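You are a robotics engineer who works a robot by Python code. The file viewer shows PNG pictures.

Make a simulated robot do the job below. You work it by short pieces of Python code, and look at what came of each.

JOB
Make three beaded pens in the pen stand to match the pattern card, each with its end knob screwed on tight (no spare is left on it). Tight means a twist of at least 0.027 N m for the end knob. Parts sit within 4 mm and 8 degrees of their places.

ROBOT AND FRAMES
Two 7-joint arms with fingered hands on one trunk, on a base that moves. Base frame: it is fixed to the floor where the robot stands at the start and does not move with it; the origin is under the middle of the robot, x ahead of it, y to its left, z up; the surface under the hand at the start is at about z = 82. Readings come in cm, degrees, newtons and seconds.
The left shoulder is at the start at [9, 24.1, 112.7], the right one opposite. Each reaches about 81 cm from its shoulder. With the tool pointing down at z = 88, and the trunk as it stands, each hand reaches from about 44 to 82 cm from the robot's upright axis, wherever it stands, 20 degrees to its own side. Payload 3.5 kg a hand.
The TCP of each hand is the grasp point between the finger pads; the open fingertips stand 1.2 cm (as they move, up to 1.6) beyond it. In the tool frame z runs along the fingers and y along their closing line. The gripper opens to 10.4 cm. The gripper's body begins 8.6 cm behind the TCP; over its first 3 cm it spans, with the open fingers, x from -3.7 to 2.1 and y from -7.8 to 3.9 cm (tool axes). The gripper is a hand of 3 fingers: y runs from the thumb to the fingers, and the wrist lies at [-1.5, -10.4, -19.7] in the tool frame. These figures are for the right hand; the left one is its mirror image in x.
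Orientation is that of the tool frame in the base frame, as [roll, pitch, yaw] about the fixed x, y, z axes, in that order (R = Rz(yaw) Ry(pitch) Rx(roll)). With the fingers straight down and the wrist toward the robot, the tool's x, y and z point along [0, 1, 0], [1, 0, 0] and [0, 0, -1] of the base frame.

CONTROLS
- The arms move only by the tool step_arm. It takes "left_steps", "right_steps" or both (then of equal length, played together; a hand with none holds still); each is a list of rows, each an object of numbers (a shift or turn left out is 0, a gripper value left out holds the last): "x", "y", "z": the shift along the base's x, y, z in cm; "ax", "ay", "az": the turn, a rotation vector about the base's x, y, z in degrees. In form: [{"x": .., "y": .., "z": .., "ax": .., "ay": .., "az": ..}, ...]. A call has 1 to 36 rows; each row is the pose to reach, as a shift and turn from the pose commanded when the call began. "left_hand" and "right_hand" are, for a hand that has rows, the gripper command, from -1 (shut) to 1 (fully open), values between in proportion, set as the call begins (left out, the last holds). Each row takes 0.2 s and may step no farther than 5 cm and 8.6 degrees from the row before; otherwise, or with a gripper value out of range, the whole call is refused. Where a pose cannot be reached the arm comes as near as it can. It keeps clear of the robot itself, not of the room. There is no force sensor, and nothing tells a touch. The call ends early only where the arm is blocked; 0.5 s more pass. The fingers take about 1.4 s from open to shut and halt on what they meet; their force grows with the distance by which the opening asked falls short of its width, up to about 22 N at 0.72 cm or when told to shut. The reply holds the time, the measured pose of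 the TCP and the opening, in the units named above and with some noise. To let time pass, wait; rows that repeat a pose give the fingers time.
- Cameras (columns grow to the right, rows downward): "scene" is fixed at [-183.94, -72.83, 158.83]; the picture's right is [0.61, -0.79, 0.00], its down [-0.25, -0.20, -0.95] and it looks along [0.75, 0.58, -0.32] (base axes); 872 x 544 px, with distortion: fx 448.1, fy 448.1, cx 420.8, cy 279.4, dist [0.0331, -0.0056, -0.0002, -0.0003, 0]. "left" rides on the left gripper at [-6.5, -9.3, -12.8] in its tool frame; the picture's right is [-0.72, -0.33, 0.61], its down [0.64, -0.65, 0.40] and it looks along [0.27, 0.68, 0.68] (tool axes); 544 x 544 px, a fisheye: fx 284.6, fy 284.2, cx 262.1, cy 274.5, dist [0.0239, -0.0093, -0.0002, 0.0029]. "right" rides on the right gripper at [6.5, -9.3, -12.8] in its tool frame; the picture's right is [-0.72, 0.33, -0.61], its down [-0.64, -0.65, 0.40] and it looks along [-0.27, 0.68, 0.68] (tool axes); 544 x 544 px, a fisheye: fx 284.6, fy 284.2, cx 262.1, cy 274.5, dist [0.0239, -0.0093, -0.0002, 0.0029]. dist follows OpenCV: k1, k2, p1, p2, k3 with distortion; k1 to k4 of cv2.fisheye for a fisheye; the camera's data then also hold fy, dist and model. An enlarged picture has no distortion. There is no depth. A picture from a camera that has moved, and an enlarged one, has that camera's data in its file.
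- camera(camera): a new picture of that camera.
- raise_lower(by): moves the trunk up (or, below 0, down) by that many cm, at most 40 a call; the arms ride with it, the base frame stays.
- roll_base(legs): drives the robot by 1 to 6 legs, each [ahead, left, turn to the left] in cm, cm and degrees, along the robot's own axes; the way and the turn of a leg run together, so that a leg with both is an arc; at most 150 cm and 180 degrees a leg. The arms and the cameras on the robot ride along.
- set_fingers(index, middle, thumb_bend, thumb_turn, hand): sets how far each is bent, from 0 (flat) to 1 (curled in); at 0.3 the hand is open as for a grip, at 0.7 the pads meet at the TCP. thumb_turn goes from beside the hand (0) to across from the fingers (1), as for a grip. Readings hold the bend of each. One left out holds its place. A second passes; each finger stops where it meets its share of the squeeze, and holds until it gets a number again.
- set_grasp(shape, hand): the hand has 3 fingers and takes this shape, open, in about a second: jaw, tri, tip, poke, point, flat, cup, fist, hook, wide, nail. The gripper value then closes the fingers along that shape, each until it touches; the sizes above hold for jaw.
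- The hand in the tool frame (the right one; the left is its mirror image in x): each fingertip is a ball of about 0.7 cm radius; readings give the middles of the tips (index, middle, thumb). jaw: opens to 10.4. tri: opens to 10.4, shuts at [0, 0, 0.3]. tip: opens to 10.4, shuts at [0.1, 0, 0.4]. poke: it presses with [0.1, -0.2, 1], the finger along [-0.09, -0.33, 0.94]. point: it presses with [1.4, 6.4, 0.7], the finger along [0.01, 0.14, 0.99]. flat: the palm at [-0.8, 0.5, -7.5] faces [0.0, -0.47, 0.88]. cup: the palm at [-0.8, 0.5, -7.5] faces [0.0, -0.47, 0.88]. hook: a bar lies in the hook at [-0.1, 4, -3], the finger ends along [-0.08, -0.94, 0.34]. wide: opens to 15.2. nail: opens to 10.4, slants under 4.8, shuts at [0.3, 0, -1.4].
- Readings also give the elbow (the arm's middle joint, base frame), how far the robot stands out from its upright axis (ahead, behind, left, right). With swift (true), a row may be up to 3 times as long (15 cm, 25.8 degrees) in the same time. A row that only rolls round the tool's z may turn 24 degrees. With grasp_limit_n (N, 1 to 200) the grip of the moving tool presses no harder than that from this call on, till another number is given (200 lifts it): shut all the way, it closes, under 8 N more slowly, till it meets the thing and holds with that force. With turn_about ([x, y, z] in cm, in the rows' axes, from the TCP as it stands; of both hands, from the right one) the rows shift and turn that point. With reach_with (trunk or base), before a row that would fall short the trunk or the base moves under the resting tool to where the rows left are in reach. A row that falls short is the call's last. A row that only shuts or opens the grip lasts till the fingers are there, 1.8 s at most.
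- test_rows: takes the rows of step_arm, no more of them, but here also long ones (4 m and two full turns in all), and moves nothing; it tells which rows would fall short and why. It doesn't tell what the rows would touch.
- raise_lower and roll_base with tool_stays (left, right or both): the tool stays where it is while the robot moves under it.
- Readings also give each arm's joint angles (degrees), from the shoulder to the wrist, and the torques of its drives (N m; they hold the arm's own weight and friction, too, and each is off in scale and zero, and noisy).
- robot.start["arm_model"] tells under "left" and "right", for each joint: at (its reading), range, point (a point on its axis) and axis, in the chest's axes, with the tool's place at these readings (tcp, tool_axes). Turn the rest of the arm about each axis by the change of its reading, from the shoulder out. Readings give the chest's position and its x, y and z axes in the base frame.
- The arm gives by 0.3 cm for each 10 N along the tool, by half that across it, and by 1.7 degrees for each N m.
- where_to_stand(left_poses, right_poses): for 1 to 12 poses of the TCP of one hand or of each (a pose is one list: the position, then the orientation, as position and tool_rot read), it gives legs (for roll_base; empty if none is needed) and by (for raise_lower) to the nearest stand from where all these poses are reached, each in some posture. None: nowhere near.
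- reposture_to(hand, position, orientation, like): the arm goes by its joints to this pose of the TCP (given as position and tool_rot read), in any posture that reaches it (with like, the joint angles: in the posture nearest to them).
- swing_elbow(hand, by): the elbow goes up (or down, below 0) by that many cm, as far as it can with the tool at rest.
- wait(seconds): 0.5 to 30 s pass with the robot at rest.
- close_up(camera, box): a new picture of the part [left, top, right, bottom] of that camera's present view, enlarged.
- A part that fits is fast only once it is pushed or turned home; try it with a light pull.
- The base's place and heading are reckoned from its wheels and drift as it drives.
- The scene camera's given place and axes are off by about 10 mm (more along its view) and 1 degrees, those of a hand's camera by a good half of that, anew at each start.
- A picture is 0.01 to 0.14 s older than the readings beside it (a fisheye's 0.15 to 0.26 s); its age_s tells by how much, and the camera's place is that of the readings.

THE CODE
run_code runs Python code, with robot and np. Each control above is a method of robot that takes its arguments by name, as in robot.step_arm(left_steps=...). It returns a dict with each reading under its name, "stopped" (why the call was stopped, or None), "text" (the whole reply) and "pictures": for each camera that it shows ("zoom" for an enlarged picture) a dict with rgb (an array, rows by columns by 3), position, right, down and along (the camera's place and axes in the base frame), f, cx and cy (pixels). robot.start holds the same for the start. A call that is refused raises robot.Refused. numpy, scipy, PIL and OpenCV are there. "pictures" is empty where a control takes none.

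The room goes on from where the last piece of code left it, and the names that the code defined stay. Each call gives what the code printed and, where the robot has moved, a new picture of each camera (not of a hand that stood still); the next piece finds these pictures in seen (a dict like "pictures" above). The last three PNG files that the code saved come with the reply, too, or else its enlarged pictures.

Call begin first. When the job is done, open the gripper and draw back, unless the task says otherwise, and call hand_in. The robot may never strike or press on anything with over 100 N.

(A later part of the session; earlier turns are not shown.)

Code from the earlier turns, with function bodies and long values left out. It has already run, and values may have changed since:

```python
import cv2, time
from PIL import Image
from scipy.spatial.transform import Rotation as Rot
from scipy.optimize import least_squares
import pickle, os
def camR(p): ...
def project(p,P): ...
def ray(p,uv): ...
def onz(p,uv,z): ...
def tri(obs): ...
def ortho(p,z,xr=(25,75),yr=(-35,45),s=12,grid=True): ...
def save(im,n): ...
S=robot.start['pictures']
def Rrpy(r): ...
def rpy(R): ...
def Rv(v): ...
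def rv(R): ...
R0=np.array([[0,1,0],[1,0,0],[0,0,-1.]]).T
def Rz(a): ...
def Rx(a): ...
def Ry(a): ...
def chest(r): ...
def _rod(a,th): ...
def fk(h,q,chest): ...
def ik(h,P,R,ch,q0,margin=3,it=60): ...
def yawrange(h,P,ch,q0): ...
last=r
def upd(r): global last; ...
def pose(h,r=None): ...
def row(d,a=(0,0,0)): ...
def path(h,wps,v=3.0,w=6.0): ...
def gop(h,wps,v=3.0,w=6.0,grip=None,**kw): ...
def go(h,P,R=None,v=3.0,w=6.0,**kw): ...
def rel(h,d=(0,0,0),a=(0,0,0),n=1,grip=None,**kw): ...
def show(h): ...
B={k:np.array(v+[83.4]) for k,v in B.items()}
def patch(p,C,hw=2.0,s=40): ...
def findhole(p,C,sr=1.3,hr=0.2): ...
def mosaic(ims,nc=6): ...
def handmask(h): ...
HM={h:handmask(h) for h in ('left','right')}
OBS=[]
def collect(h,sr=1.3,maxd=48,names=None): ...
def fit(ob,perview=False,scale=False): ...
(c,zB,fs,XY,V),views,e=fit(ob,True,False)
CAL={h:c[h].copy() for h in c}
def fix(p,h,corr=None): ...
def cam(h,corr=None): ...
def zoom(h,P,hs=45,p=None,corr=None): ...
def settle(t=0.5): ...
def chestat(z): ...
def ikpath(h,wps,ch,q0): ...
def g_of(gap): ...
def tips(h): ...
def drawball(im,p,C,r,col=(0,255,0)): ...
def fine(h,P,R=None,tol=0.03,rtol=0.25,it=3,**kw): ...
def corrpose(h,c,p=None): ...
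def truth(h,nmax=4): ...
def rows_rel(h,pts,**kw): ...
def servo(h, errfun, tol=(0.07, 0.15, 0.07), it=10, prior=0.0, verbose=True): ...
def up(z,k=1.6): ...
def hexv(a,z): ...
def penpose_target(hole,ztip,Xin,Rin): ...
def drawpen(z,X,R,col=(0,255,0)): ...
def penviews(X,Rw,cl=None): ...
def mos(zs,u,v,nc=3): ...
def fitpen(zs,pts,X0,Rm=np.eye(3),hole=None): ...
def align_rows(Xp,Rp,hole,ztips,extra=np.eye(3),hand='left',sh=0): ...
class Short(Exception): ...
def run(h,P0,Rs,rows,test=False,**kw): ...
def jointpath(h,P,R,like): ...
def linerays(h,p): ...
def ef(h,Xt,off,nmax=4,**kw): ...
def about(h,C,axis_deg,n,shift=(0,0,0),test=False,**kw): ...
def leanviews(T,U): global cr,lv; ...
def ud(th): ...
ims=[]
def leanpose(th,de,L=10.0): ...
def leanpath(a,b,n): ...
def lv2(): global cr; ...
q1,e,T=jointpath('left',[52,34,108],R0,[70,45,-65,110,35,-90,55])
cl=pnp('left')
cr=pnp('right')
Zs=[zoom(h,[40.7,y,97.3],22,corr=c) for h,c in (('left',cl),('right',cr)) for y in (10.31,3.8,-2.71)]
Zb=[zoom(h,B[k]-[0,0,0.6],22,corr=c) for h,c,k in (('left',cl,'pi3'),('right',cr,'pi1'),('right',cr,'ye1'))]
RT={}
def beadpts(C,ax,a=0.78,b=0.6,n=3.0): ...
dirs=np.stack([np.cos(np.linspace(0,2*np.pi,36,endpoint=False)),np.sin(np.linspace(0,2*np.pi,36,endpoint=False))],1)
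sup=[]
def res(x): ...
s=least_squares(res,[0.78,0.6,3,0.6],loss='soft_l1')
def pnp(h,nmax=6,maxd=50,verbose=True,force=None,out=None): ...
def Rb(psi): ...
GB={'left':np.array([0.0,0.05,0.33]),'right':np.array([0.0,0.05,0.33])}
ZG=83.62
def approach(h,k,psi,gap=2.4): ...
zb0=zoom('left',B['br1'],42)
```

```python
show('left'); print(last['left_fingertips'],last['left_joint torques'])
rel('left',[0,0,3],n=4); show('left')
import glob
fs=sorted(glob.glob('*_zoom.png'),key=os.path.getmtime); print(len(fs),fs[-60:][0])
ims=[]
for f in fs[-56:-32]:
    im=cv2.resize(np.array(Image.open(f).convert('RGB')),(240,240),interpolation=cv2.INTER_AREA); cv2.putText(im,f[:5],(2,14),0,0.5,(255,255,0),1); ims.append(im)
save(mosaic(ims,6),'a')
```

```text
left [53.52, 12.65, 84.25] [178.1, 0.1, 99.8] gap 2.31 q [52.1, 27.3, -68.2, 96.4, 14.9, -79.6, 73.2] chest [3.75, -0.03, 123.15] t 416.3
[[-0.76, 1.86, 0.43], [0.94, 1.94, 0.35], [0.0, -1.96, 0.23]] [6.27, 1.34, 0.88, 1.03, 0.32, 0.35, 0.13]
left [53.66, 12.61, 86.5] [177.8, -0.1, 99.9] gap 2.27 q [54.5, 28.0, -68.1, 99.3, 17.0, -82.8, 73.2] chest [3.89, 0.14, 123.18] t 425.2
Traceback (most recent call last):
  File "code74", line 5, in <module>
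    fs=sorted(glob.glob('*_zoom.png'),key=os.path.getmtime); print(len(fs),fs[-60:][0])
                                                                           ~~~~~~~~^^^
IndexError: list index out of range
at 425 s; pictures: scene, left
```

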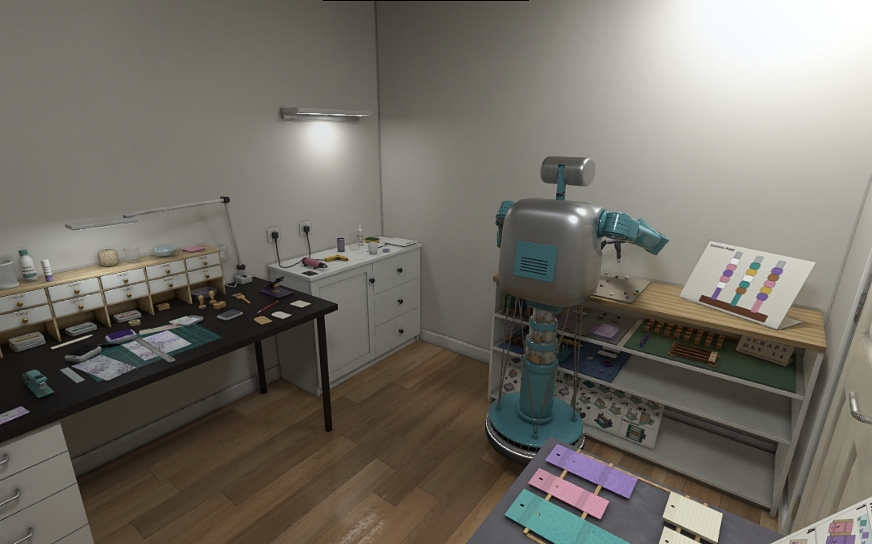

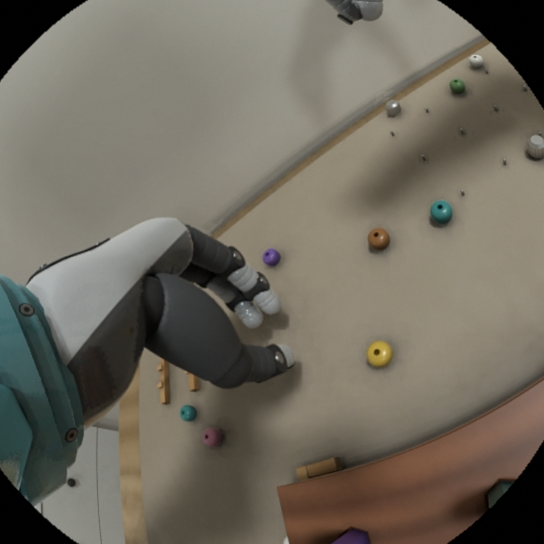

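```python
tq=[]
for i in range(4): settle(); tq.append(last['left_joint torques'])
t_free=np.mean(tq,0); t_blk=np.array([6.27,1.34,0.88,1.03,0.32,0.35,0.13]); print(t_free,np.std(tq,0),t_blk-t_free)
Pk,Rk,pts,ax=fk('left',[52.1,27.3,-68.2,96.4,14.9,-79.6,73.2],chest(last)); print('wrist',pts[5],'elbow',pts[3])
for name,C in (('tips',Pk),('wrist',pts[5])):
    J=np.cross(ax,(C-pts)/100); 
    if name=='wrist': J[5:]=0
    F=np.linalg.lstsq(-J,t_blk-t_free,rcond=None)[0]; print(name,F,-J@F-(t_blk-t_free))
save(mosaic([zoom('right',[44,10,96],110)['rgb'],zoom('left',[57.5,4.5,83.5],30)['rgb']]),'a')
```

```text
[11.71  0.96  4.46  3.24 -0.59  0.3   0.07] [0.04 0.09 0.09 0.05 0.02 0.03 0.01] [-5.44  0.38 -3.58 -2.21  0.92  0.05  0.06]
wrist [ 42.37  12.45 103.55] elbow [ 26.74  35.66 104.23]
tips [-1.59  1.45 12.72] [-0.01 -0.13  0.2  -0.16  0.22 -0.19 -0.11]
wrist [ 0.33  1.84 14.42] [ 0.11  0.04 -0.16 -0.   -0.91 -0.05 -0.06]
at 432 s; pictures: scene, a.png
```

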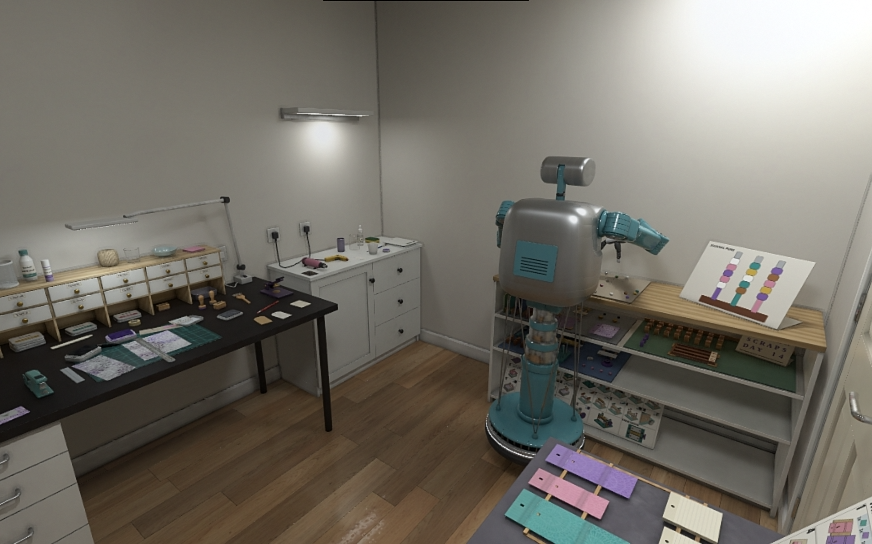

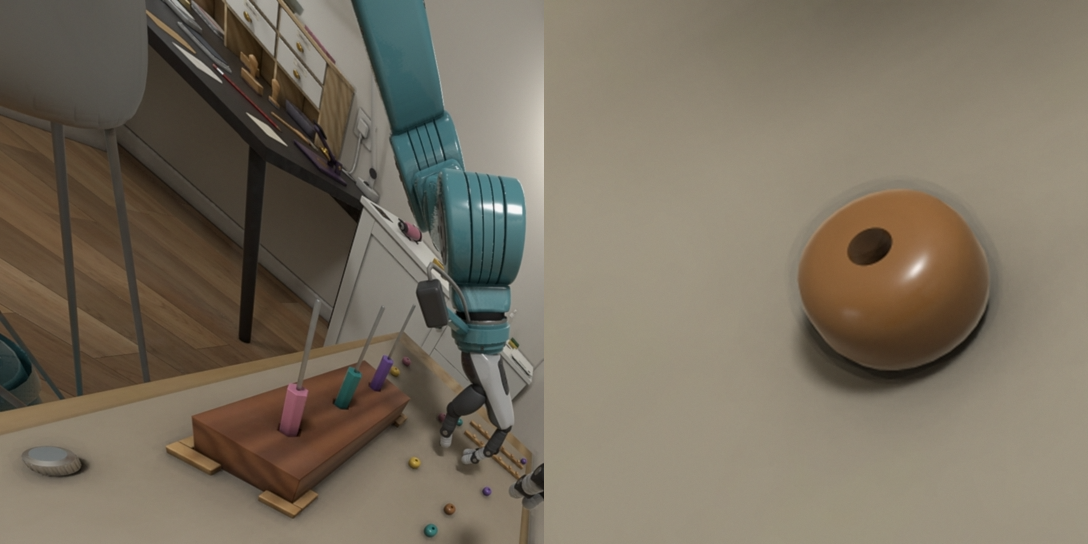

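```python
def relocate(k,h,guess,sr=1.3):
    old=B.pop(k,None); c=pnp(h); C=np.r_[guess[:2],zB]; z=zoom(h,C,35,corr=c); X,sc,rad,im=findhole(z,C,sr); print(k,X,sc,rad); B[k]=X; return im
relocate('br1','left',[57.5,4.5]); 
cr=pnp('right'); ims=[]
go('left',[53.5,12.6,85.0],Rb(10),v=0.5)
for i in range(7):
    settle(); P,R=corrpose('left',pnp('left',4,verbose=False)); print(i,'read',pose('left')[0],'true',P,last['left_joint torques'])
    z=zoom('right',[53.5,12.6,83.3],22,corr=cr); im=z['rgb'].copy()
    for t in P+np.array(last['left_fingertips'])@R.T: drawball(im,z,t,0.72); drawball(im,z,np.r_[t[:2],82.76],0.03,(255,0,0))
    ims.append(im)
    if last['left_joint torques'][0]<9.5: break
    rel('left',[0,0,-0.2])
rel('left',[0,0,2],n=3)
save(mosaic(ims[-3:],3),'a')
```

```text
pnp left ['ye1', 'te2', 'gr'] [ 0.03  0.05  0.07 -0.05 -0.1   0.06] maxres 0.2
br1 [57.24  3.88 83.91] 0.92192435 0.19619678
pnp right ['pi3', 'te2', 'wh2', 'br1', 'ye1', 'pu2'] [-0.02  0.02 -0.   -0.02 -0.06 -0.03] maxres 1.2
0 read [53.39 12.54 85.03] true [53.34 12.46 85.02] [11.72, 1.12, 4.5, 3.36, -0.57, 0.24, 0.11]
1 read [53.47 12.59 84.69] true [53.42 12.68 84.77] [11.66, 1.03, 4.61, 3.68, -0.6, 0.27, 0.06]
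2 read [53.48 12.7  84.49] true [53.32 12.6  84.53] [11.5, 0.75, 4.67, 3.52, -0.58, 0.26, 0.05]
3 read [53.42 12.61 84.32] true [53.43 12.68 84.38] [11.44, 0.89, 4.45, 3.48, -0.6, 0.27, 0.06]
4 read [53.3  12.71 84.25] true [53.27 12.75 84.24] [11.26, 1.05, 4.32, 3.42, -0.54, 0.24, 0.03]
5 read [53.32 12.71 84.24] true [53.29 12.75 84.25] [10.12, 1.26, 3.72, 2.64, -0.42, 0.23, 0.07]
6 read [53.43 12.53 84.29] true [53.48 12.39 84.3 ] [9.0, 0.81, 2.59, 2.29, 0.09, 0.3, 0.12]
at 472 s; pictures: scene, left, a.png
```

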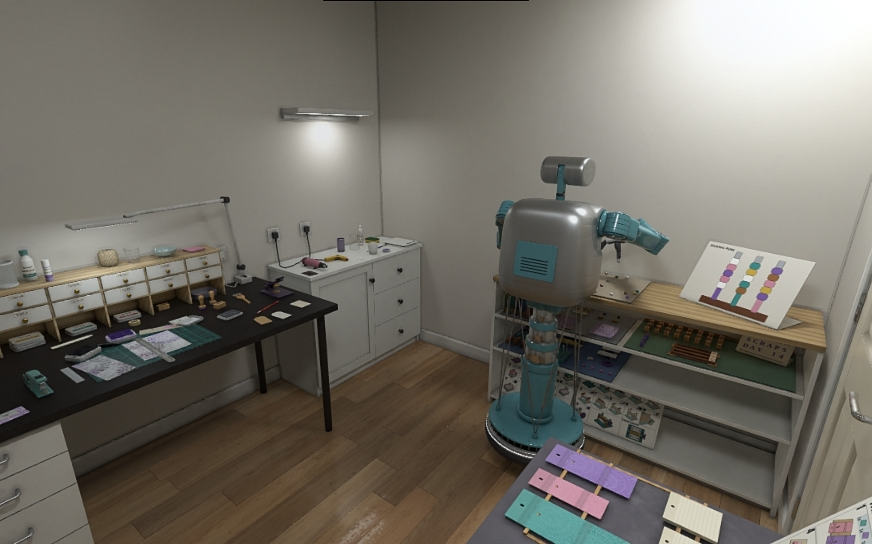

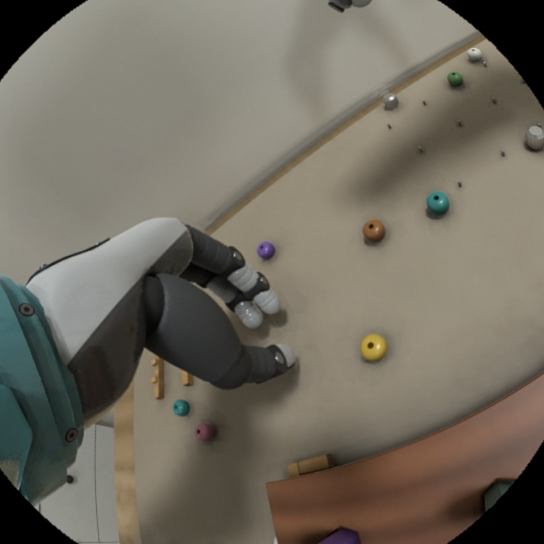

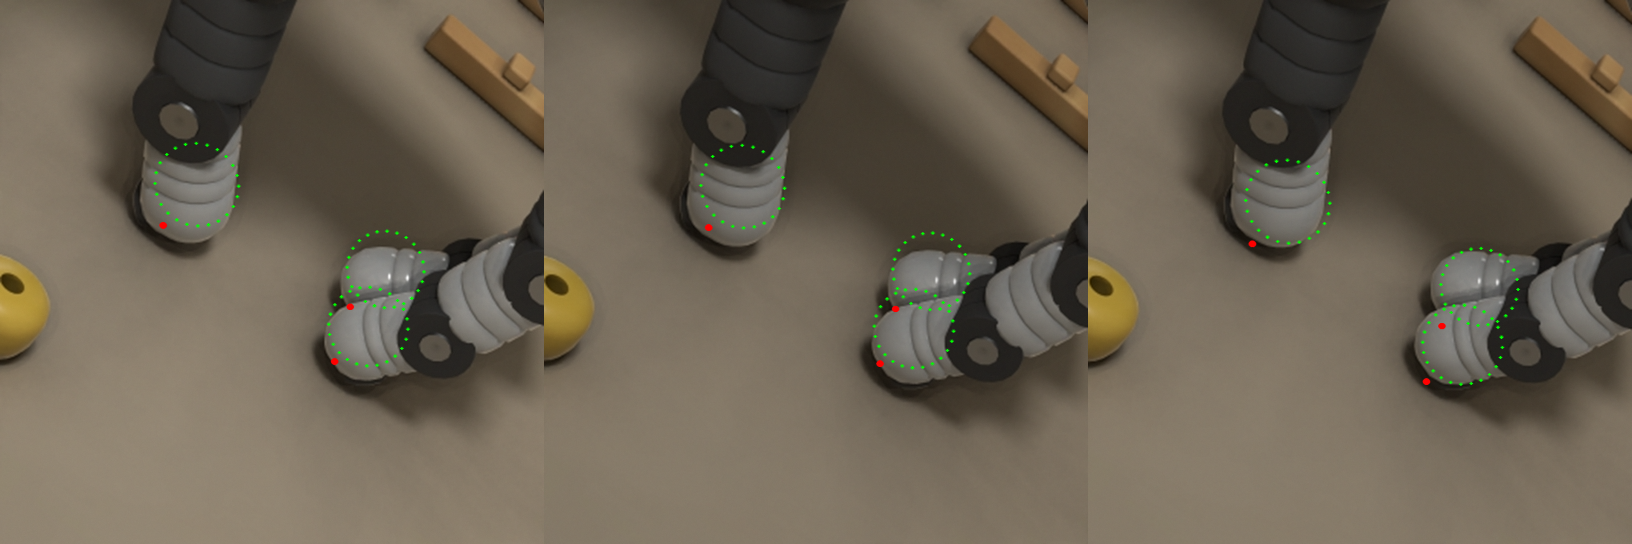

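```python
NOM={}
for h in ('left','right'):
    vs={o['view']:o for o in OBS if o['h']==h}.values()
    t=np.array([o['R'].T@(o['pos']-o['P']) for o in vs]); Rs=Rot.from_matrix([o['R'].T@o['Rc'].T for o in vs])
    print(h,t.mean(0),t.std(0),np.degrees((Rs*Rs.mean().inv()).as_rotvec()).std(0)); NOM[h]=(t.mean(0),Rs.mean().as_matrix())
for h in ('left','right'):
    p=S[h]; P,R=pose(h,robot.start); print('start',h,R.T@(p['position']-P))
TC={}
def setTC():
    for h in NOM:
        t,Rn=NOM[h]; TC[h]=(t+Rn@CAL[h][:3],Rn@Rv(CAL[h][3:]))
setTC()
def toolof(p):
    t,Rn=TC[p['h']]; R=camR(p).T@Rn.T; return p['position']-R@t,R
def setpose(z,p):
    q=dict(z)
    for k in ('position','right','down','along','h'): q[k]=p[k]
    return q
def zoomp(p,P,hs=30):
    # close-up that carries the pose of p (the hand must be at rest)
    u,v=project(p,np.array(P,float)); u=min(max(u,hs),544-hs); v=min(max(v,hs),544-hs)
    return setpose(robot.close_up(camera=p['h'],box=[int(u-hs),int(v-hs),int(u+hs),int(v+hs)])['pictures']['zoom'],p)
def corrected(p,v):
    q=dict(p); q['position']=p['position']+v[:3]; q['right'],q['down'],q['along']=(Rv(v[3:])@camR(p).T).T; return q
def locate(h,nmax=4,force=None,verbose=False,maxd=50):
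    p=cam(h); cand=[]
    for k,C in B.items():
        u,v=project(p,C); d=C-p['position']; D=np.linalg.norm(d)
        if k==force: cand.append((0,k)); continue
        if not(20<u<524 and 20<v<524) or np.hypot(u-262,v-274)>280 or HM[h][int(v),int(u)] or D>maxd or -d[2]/D<0.4: continue
        cand.append((D+(15 if -d[2]/D>0.95 else 0),k))
    ob=[]
    for _,k in sorted(cand):
        D=np.linalg.norm(B[k]-p['position']); z=zoomp(p,B[k],max(22,int(285*2.0/D)))
        try: X,sc,rad,im=findhole(z,B[k],0.5)
        except Exception: continue
        if sc>0.4 and 0.183<rad<0.215: d=X-z['position']; ob.append((k,d/np.linalg.norm(d)))
        if len(ob)>=nmax: break
    def res(v):
        R=Rv(v[3:]); return np.concatenate([np.cross(B[k]-p['position']-v[:3],R@d)/0.005 for k,d in ob]+[v/[.1,.1,.1,.06,.06,.06]])
    s=least_squares(res,np.zeros(6),loss='soft_l1'); q=corrected(p,s.x); q['seen']=[k for k,d in ob]
    if verbose: print('loc',h,q['seen'],s.x,'maxres',(np.abs(s.fun[:-6]).max()).round(1) if ob else None)
    return q
T0=toolof(locate('left',verbose=True))[0]; cum=np.zeros(3)
for d in [(0,0,0),(0.05,0,0),(0.1,0,0),(0,0.1,0),(0,0,0.1),(-0.2,0,0),(0,-0.1,0),(0,0,1),(0,0,-0.25),(0,0,-0.25),(0,0,-0.25)]:
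    rel('left',d); cum+=d; settle(); print(d,'read-cmd',pose('left')[0]-T0-cum,'true-cmd',toolof(locate('left'))[0]-T0-cum)
save(cam('left')['rgb'][:8,:8],'a')
```

```text
left [ -6.47  -9.24 -12.87] [0.06 0.1  0.06] [0.06 0.09 0.08]
right [  6.51  -9.34 -12.81] [0.08 0.13 0.12] [0.06 0.06 0.06]
start left [ -6.41  -9.22 -12.77]
start right [  6.39  -9.27 -12.77]
loc left ['ye1', 'te2', 'br1', 'gr'] [-0.05  0.11 -0.02 -0.03 -0.03 -0.03] maxres 1.2
(0, 0, 0) read-cmd [ 0.16 -0.21  0.09] true-cmd [-0. -0. -0.]
(0.05, 0, 0) read-cmd [ 0.21 -0.05 -0.03] true-cmd [ 0.09 -0.02 -0.01]
(0.1, 0, 0) read-cmd [ 0.01 -0.04 -0.01] true-cmd [ 0.05 -0.1  -0.01]
(0, 0.1, 0) read-cmd [ 0.08 -0.16  0.06] true-cmd [-0.01 -0.12 -0.  ]
(0, 0, 0.1) read-cmd [ 0.09 -0.13 -0.05] true-cmd [ 0.05 -0.06  0.02]
(-0.2, 0, 0) read-cmd [ 0.25 -0.08 -0.01] true-cmd [ 0.08 -0.06  0.04]
(0, -0.1, 0) read-cmd [ 0.24 -0.16  0.08] true-cmd [ 0.07 -0.1   0.13]
(0, 0, 1) read-cmd [ 0.15 -0.05  0.25] true-cmd [ 0.01 -0.05  0.07]
(0, 0, -0.25) read-cmd [ 0.23 -0.21  0.3 ] true-cmd [ 0.08 -0.13  0.09]
(0, 0, -0.25) read-cmd [ 0.19 -0.2   0.12] true-cmd [ 0.06 -0.13  0.06]
(0, 0, -0.25) read-cmd [ 0.16 -0.11  0.07] true-cmd [ 0.08 -0.12  0.06]
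at 516 s; pictures: scene, left, a.png
```

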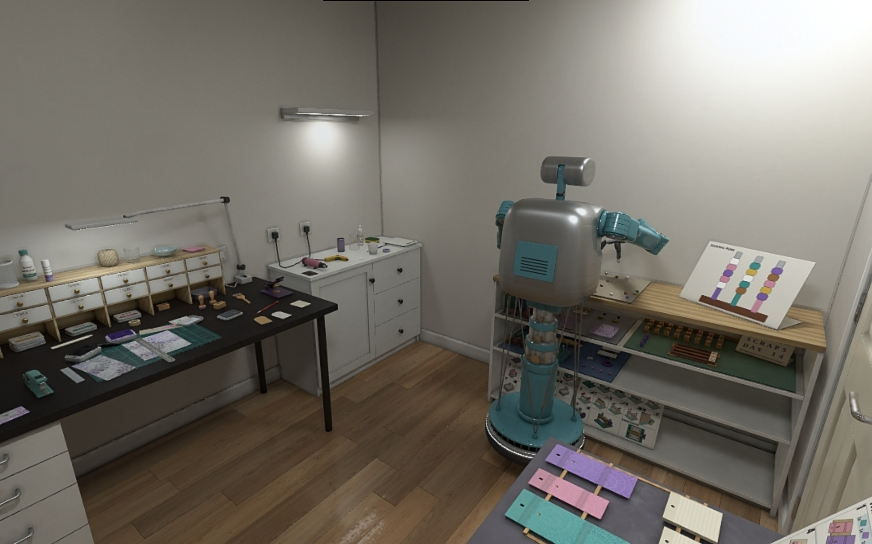

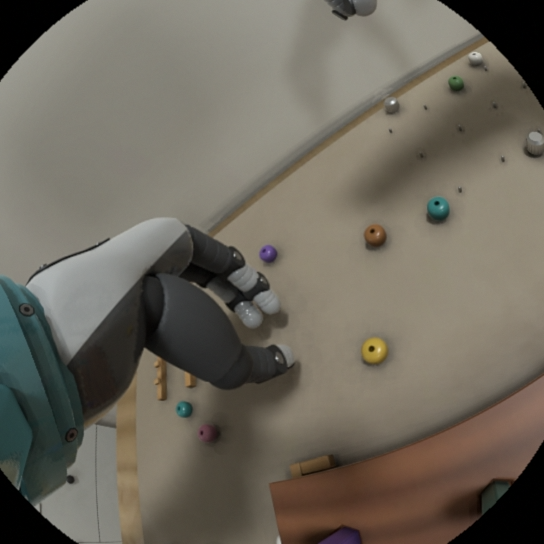

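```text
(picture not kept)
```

```python
NOM['left']=(np.array([-6.49,-9.29,-12.84]),NOM['left'][1]); NOM['right']=(np.array([6.49,-9.29,-12.84]),NOM['right'][1]); setTC()
def tipsmodel(h,gap):
    s=1 if h=='left' else -1; y=(gap+1.45)/2
    return np.array([[-0.88*s,y,0.41],[0.87*s,y,0.38],[-0.03*s,-y-0.1,0.29]])
P,R=toolof(locate('left')); rel('left',[0,0,84.55-P[2]],n=3); ims=[]
for i in range(5):
    settle(); pl=locate('left'); P,R=toolof(pl); print(i,'true',P,last['left_joint torques'][:4])
    if i in (0,) or last['left_joint torques'][0]<10.6 or i==4:
        pr=locate('right')
        for p,hs in ((pr,22),(pl,48)):
            z=zoomp(p,P-[0,0,0.4],hs); im=z['rgb'].copy()
            for t in P+tipsmodel('left',2.35)@R.T: drawball(im,z,t,0.72); drawball(im,z,np.r_[t[:2],82.76],0.03,(255,0,0))
            ims.append(im)
        if i: break
    rel('left',[0,0,-0.15])
rel('left',[0,0,2],n=3)
save(mosaic(ims,2),'a')
```

```text
0 true [53.31 12.69 84.53] [11.66, 1.23, 4.53, 3.63]
1 true [53.31 12.69 84.44] [11.51, 0.95, 4.55, 3.6]
2 true [53.37 12.61 84.23] [11.32, 0.89, 4.49, 3.82]
3 true [53.38 12.61 84.2 ] [11.05, 1.11, 4.05, 3.34]
4 true [53.37 12.63 84.14] [9.16, 1.57, 2.81, 2.31]
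at 543 s; pictures: scene, a.png
```

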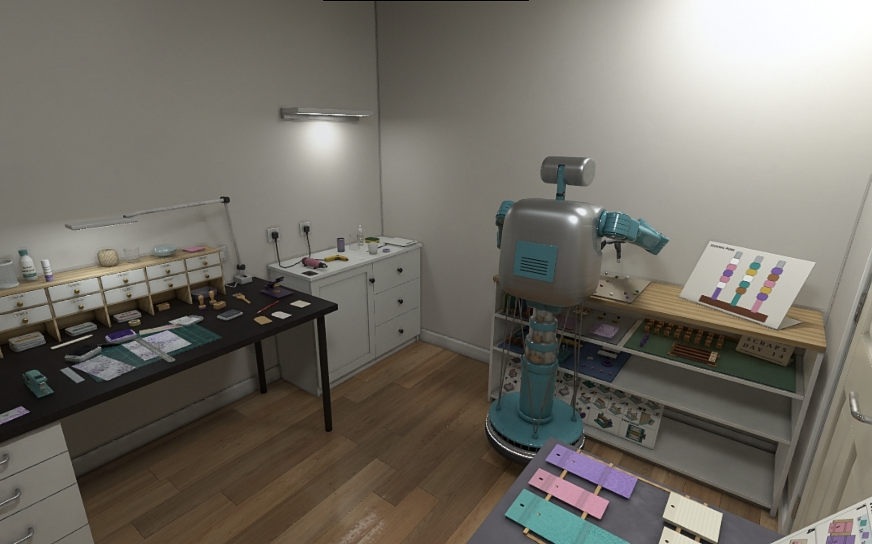

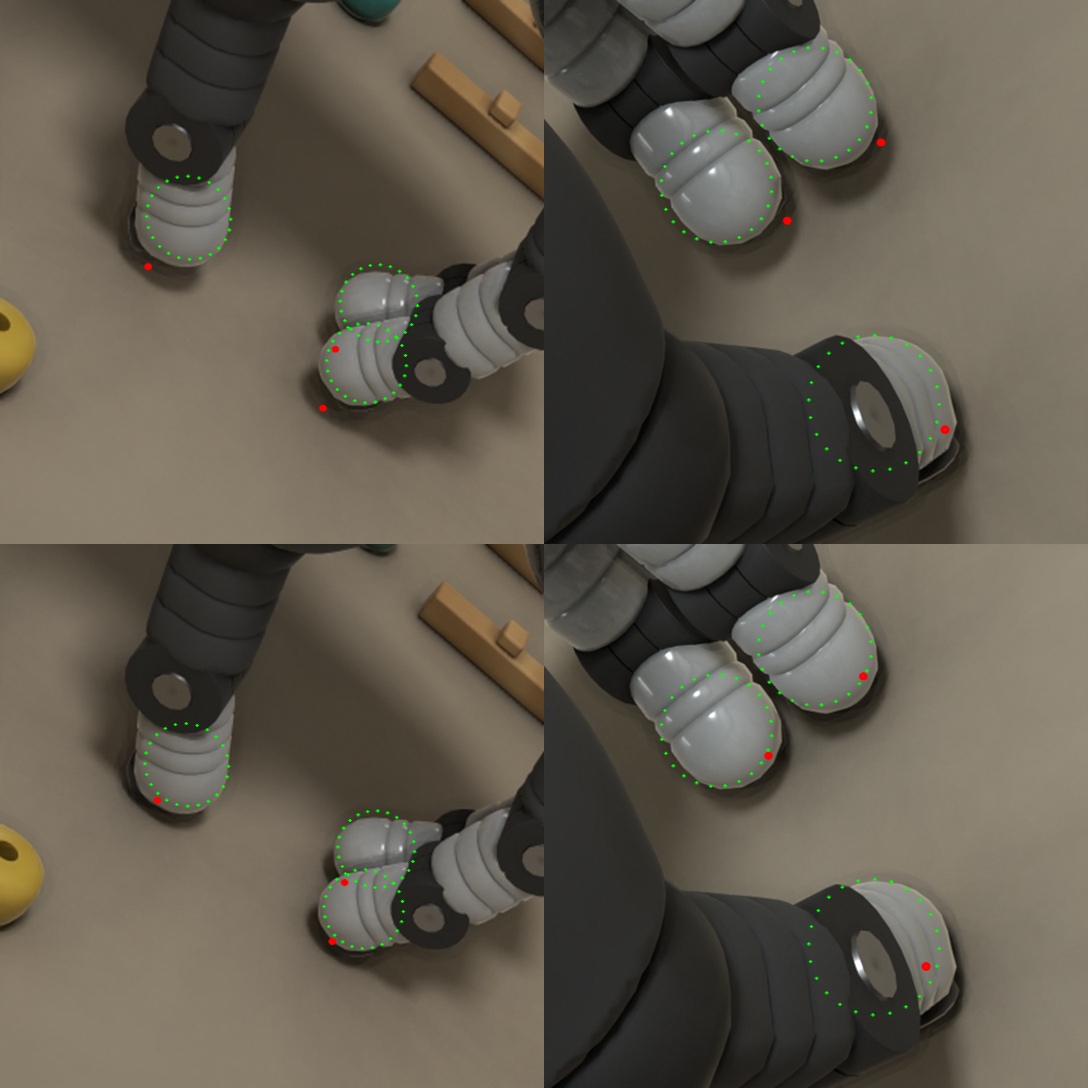

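```python
def Rb(psi): return Rz(psi)@R0
GB=np.array([0.0,0.05,0.0]); ZT=84.2
def perr(h,k,z,nmax=3):
    p=locate(h,nmax,force=k); P,R=toolof(p); return np.r_[B[k][:2],z]-(P+R@GB),p
def small(im,n=272): return cv2.resize(im,(n,n),interpolation=cv2.INTER_AREA)
h='left';k='br1'; ims=[]
go(h,np.r_[B[k][:2],88],Rb(10),grip=g_of(3.0),v=1.5); go(h,np.r_[B[k][:2],86.5],Rb(10),v=0.7); settle()
for z,zn in ((86.5,85.4),(85.4,84.8),(84.8,ZT+0.1),(ZT+0.1,None)):
    d,p=perr(h,k,z); print(z,d,p['seen'],last['left_joint torques'][:4]); ims.append(zoomp(p,B[k],50)['rgb'])
    if zn is None or k not in p['seen']: break
    rel(h,d+[0,0,zn-z],n=3); settle()
ims.append(zoom('right',B[k],25)['rgb'])
save(mosaic(ims,3),'a')
```

```text
86.5 [ 0.02 -0.14  0.06] ['br1', 'te2', 'gr'] [12.75, -0.75, 4.18, 3.33]
85.4 [ 0.03  0.   -0.17] ['br1', 'te2', 'gr'] [12.97, -1.4, 4.03, 3.64]
84.8 [-0.04  0.06 -0.03] ['br1', 'te2', 'ye1'] [12.79, -0.87, 3.89, 3.72]
84.3 [-0.02  0.    0.07] ['br1', 'te2', 'ye1'] [13.11, -0.96, 3.87, 3.41]
at 563 s; pictures: scene, left, a.png
```

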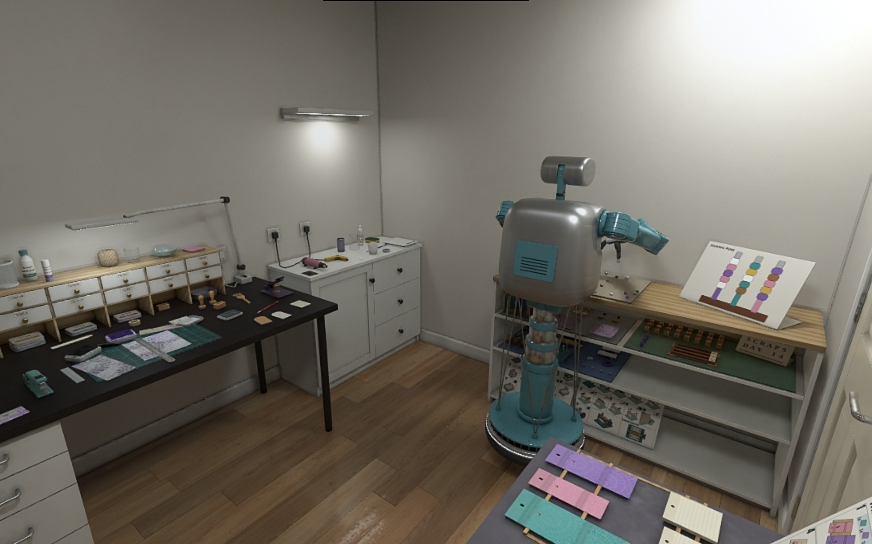

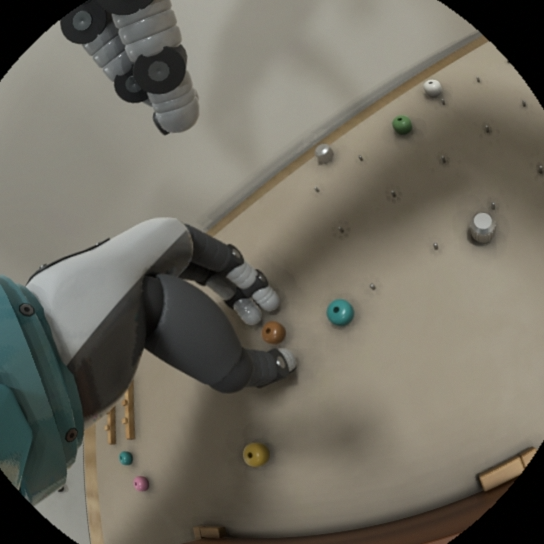

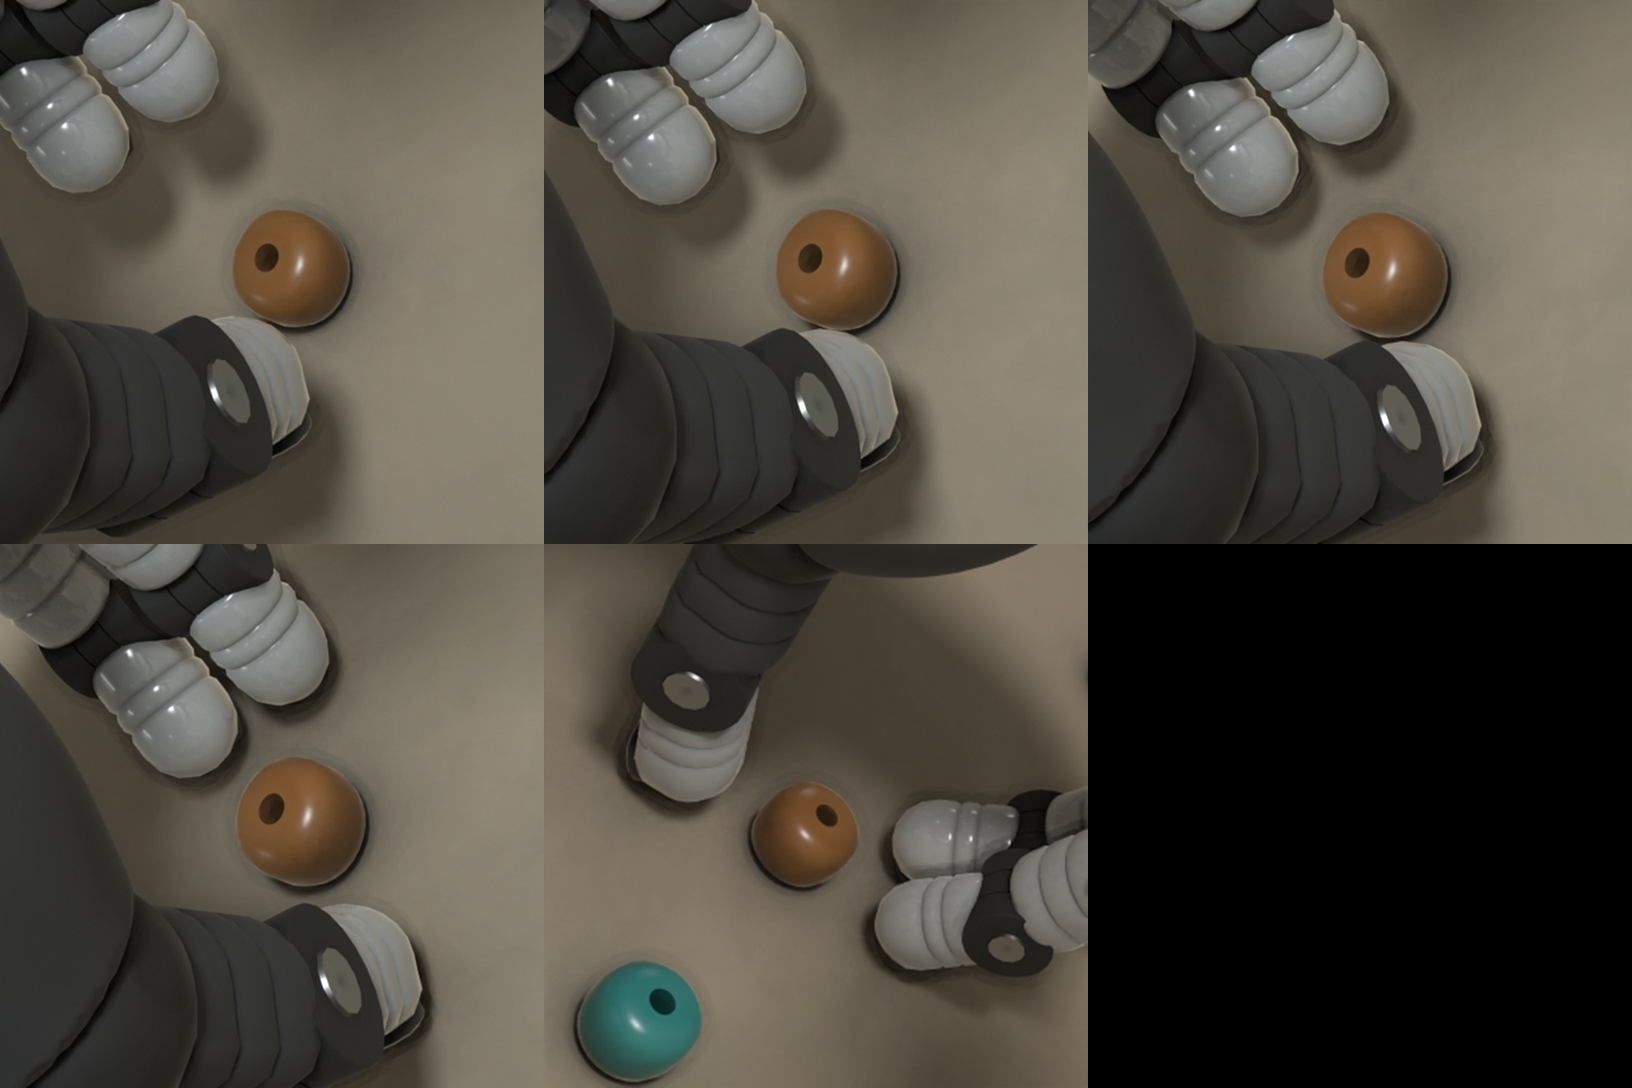

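```python
rel(h,[0,0,-0.08]); settle(); d,p=perr(h,k,ZT); print(d,last['left_joint torques'][:4]); ims=[]
def both(h,X,hs=45,hs2=22):
    o='right' if h=='left' else 'left'
    return [zoom(h,X,hs)['rgb'],zoom(o,X,hs2)['rgb']]
rel(h,grip=g_of(2.2),grasp_limit_n=1.5); settle(); print(last['left_finger_gap'],last['left_fingertips']); ims+=both(h,B[k])
rel(h,grip=g_of(1.75)); settle(); print(last['left_finger_gap'],last['left_fingertips']); ims+=both(h,B[k])
rel(h,grip=-1); settle(); print(last['left_finger_gap'],last['left_fingertips']); ims+=both(h,B[k])
save(mosaic(ims[0::2]+ims[1::2],3),'a')
```

```text
[-0.02  0.    0.06] [13.0, -1.18, 3.87, 3.78]
2.26 [[-0.77, 1.69, 0.44], [0.91, 1.85, 0.35], [0.02, -1.88, 0.42]]
1.84 [[-0.86, 1.55, 0.44], [0.92, 1.56, 0.41], [-0.14, -1.8, 0.31]]
0.9 [[-0.86, 1.07, 0.45], [0.96, 1.04, 0.36], [0.04, -1.43, 0.32]]
at 578 s; pictures: scene, left, a.png
```

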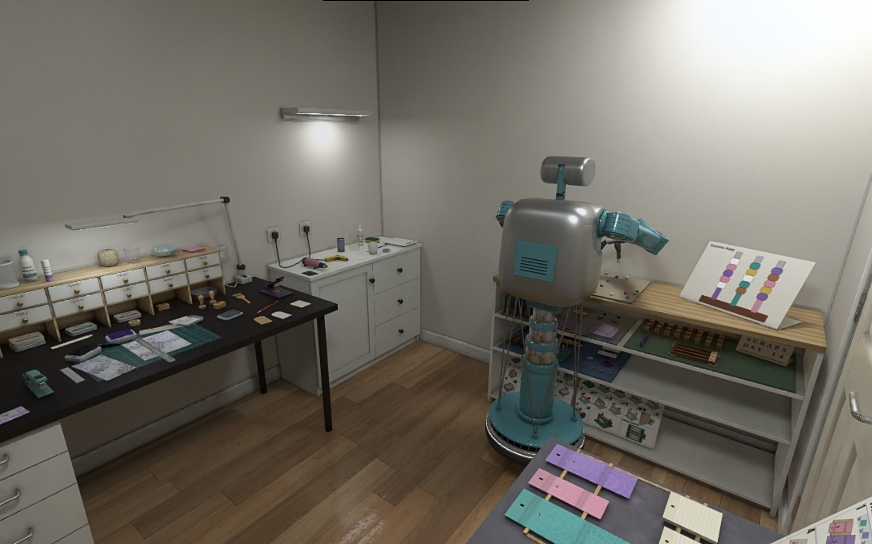

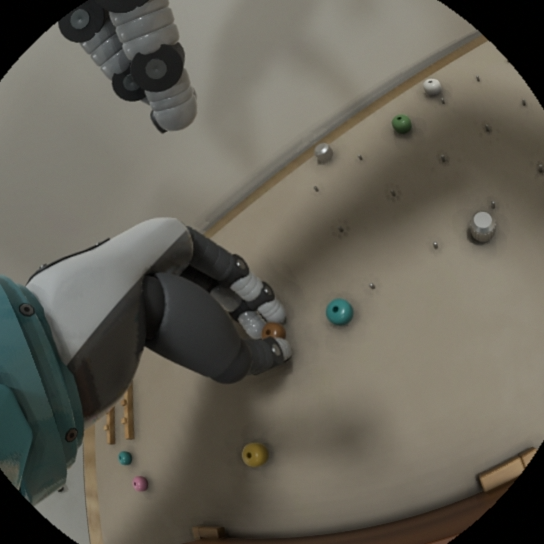

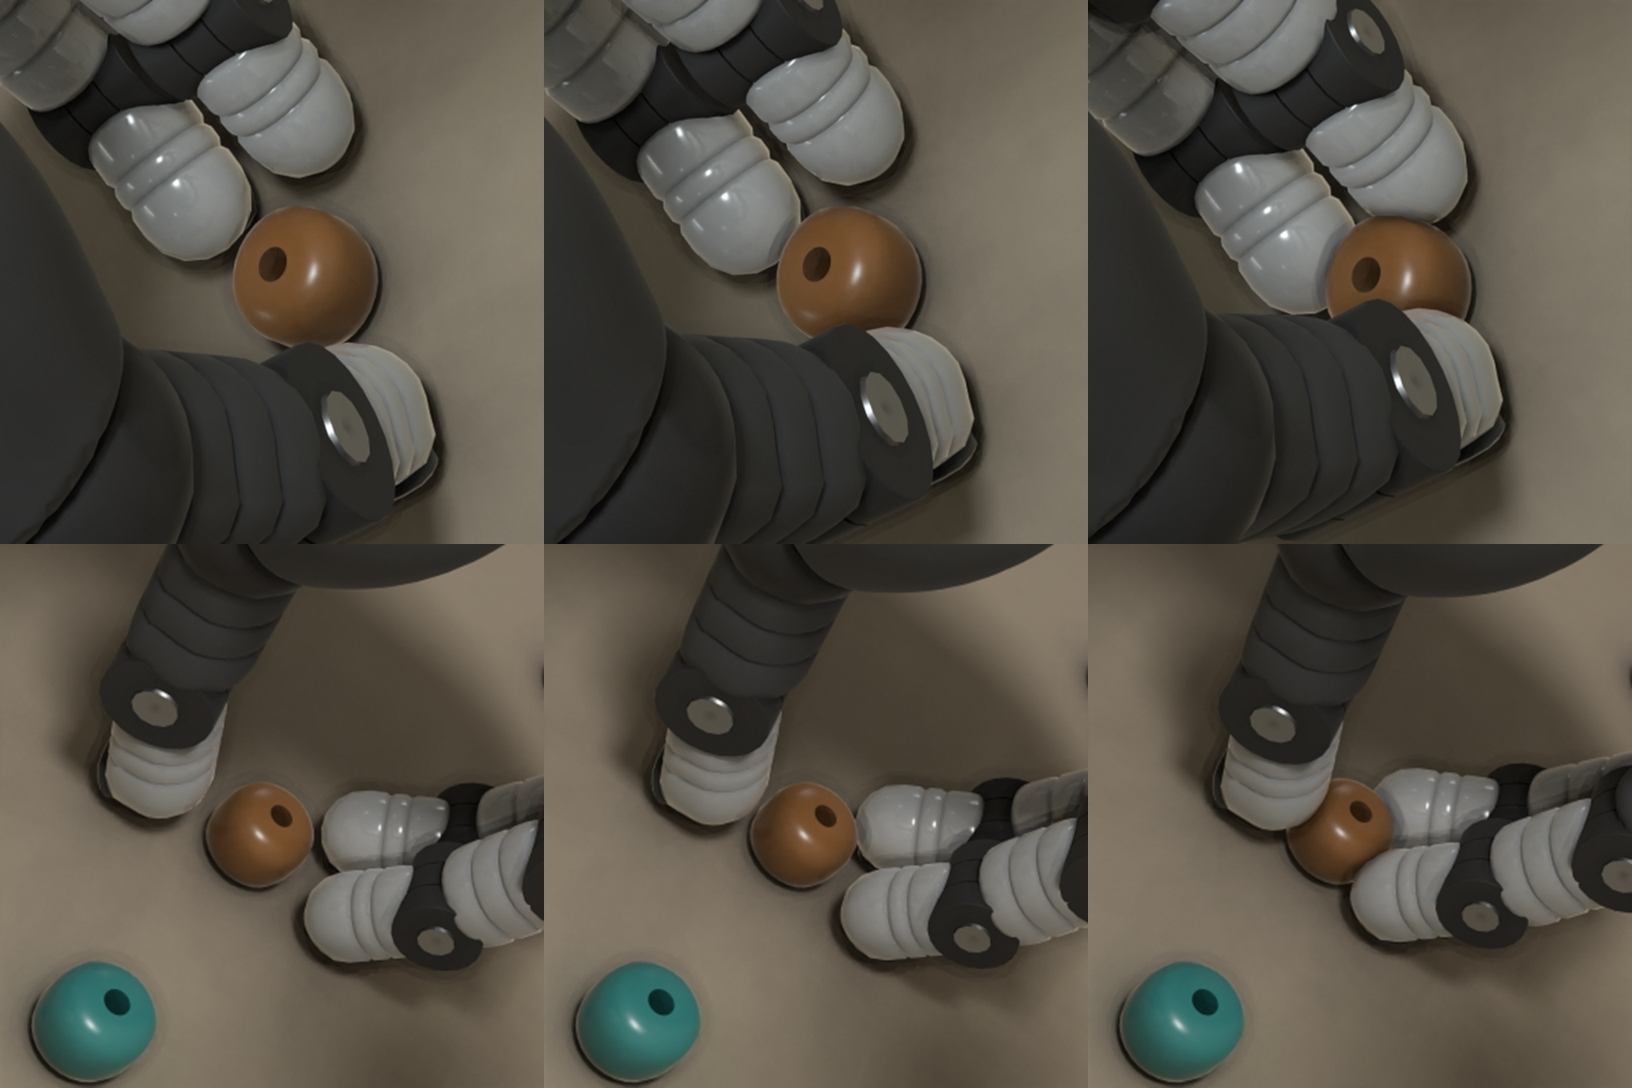

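```python
def holepx(h):
    p=cam(h); P,R=toolof(p); C=P+R@np.array([0,0,0.25]); z=zoomp(p,C,42)
    X,sc,rad,im=findhole(z,C,0.6); return R.T@(X-P),sc,rad,z
print(holepx(h)[:3])
rel(h,[0,0,0.5],n=3); ims=[]
for i in range(4):
    x,sc,rad,z=holepx(h); print(last['clock'],x,sc,rad,last['left_finger_gap']); 
    if i in (0,3): ims+=[z['rgb'],zoom('right',B[k],22)['rgb']]
    if i<3: settle(6)
save(mosaic(ims[0::2]+ims[1::2],2),'a')
```

```text
(array([ 0.02, -0.1 ,  0.25]), np.float32(0.46534967), np.float32(0.20030232))
582.0 [ 0.02 -0.1   0.25] 0.45895004 0.20029695 0.9
589.6 [ 0.02 -0.1   0.25] 0.4588313 0.19993038 0.9
596.5 [ 0.02 -0.1   0.25] 0.4527068 0.2000967 0.9
603.5 [ 0.02 -0.1   0.25] 0.45867968 0.20035689 0.9
at 605 s; pictures: scene, left, a.png
```

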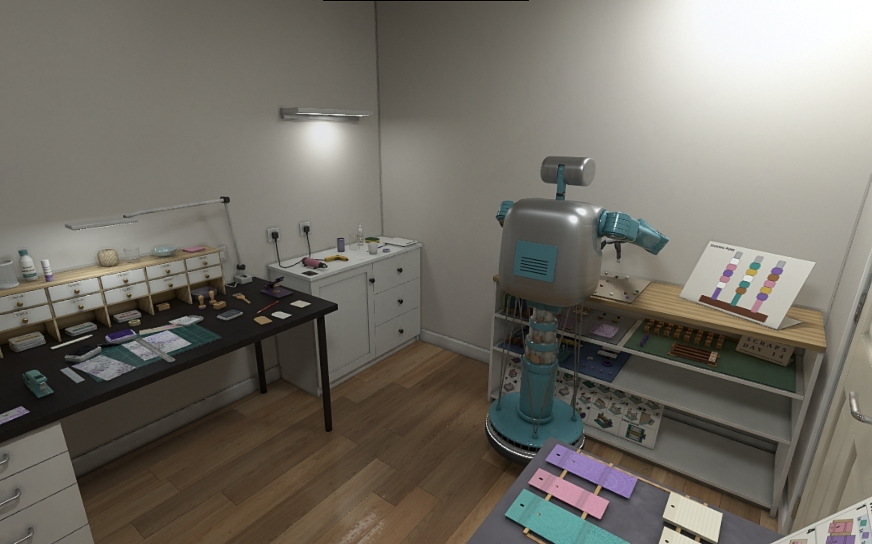

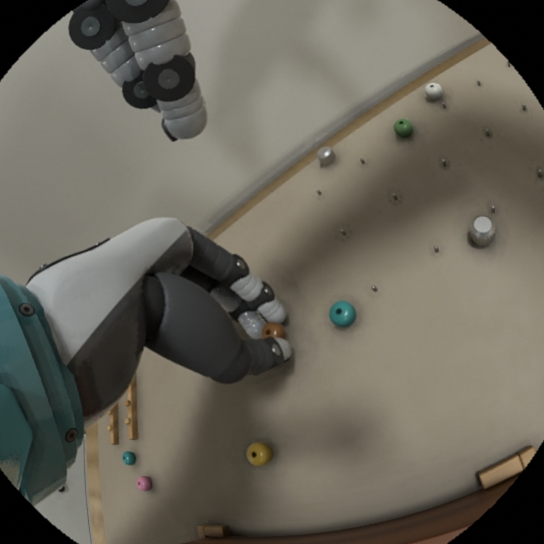

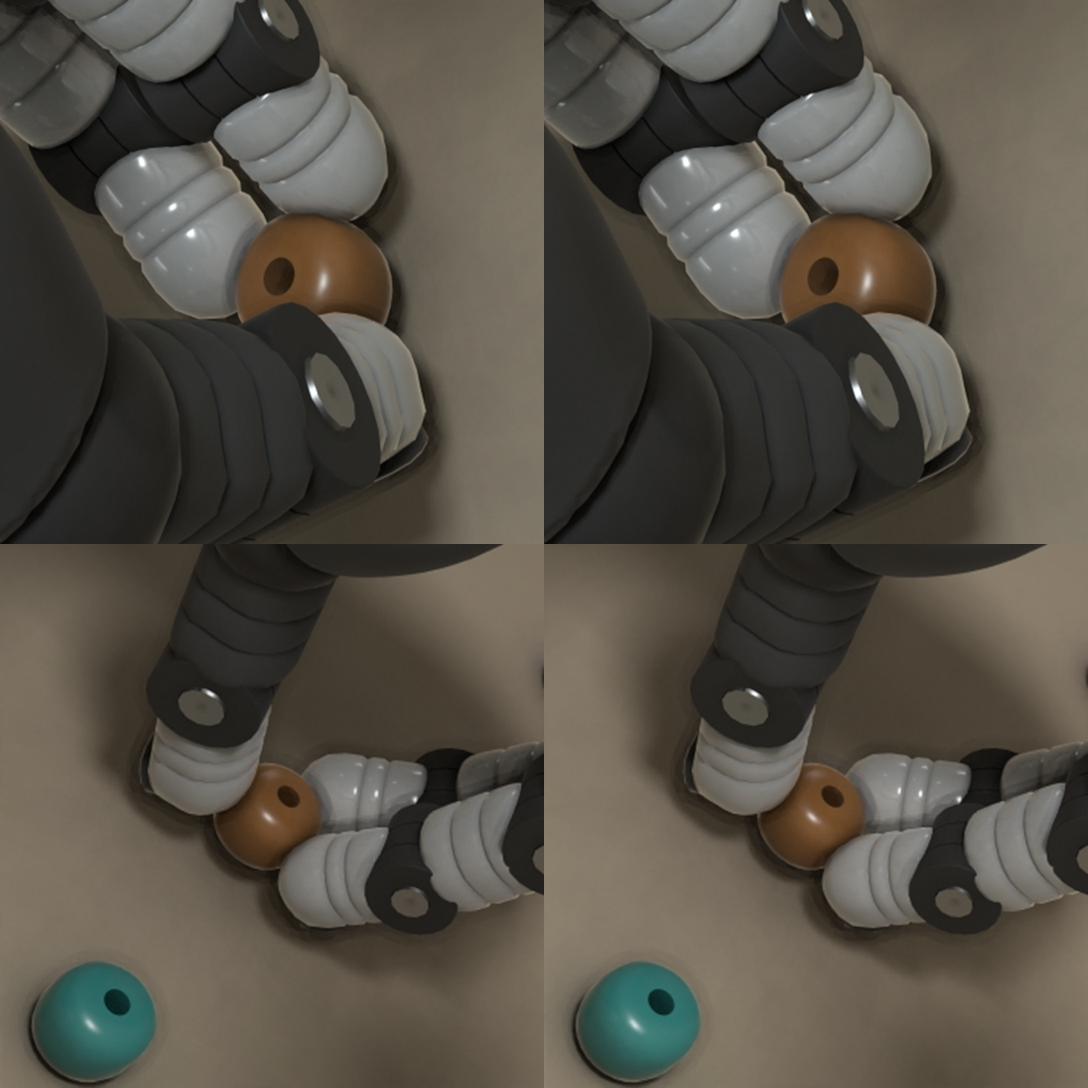

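```python
held=B.pop('br1'); GB=np.array([0.02,-0.10,0.0])
P,R=pose(h); Ph=RT['teal']+[0,0,1.0+1.42]-Rb(10)@GB
wps=[(P+[0,0,2],None,0.7),([54,5,101.5],None,2.5),(Ph+[0,0,1.4],Rb(10),2.5),(Ph,None,0.7)]
t=gop(h,wps,test=True); print(t)
def vpatch(p,C,hw=1.5,zr=(-3,3),s=70):
    d=C-p['position']; e=np.array([d[1],-d[0],0]); e/=np.linalg.norm(e)
    ss=(np.arange(int(2*hw*s))-(int(2*hw*s)-1)/2)/s; zs=zr[1]-np.arange(int((zr[1]-zr[0])*s))/s
    W=C+ss[None,:,None]*e+zs[:,None,None]*np.array([0,0,1.])
    uv=project(p,W).astype(np.float32); return cv2.remap(p['rgb'],uv[...,0],uv[...,1],cv2.INTER_LINEAR),e,ss,zs
if t.startswith('every'):
    gop(h,wps); settle(); show(h); print(holepx(h)[:3])
    pl=locate('left',verbose=True); pr=locate('right',verbose=True); print(toolof(pl)[0],Ph)
    zl=zoomp(pl,RT['teal'],50); zr=zoomp(pr,RT['teal'],42)
    save(mosaic([zl['rgb'],zr['rgb'],np.hstack([vpatch(z,RT['teal'],1.9,(-3.5,4))[0] for z in (zl,zr)])],3),'a')
```

```text
every row is in reach
left fingertips at the last pose, as now bent (base frame): [[42.2, 3.4, 99.7], [41.9, 5.1, 99.7], [39.6, 3.7, 99.8]]
left [40.94, 3.93, 100.02] [179.8, 0.0, 99.9] gap 0.9 q [83.6, 18.9, -85.3, 124.6, 44.5, -110.4, 105.7] chest [3.93, -0.1, 123.2] t 612.4
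(array([-0.  , -0.1 ,  0.25]), np.float32(0.80749726), np.float32(0.19967374))
loc left ['pi3', 'ye1', 'te2', 'pi2'] [-0.04  0.04  0.14  0.02 -0.04  0.05] maxres 0.6
loc right ['pi3', 'te2', 'wh2', 'ye1'] [-0.    0.02  0.01 -0.03 -0.03 -0.01] maxres 0.5
[ 40.96   4.01 100.07] [ 40.95   3.96 100.08]
at 618 s; pictures: scene, left, a.png
```

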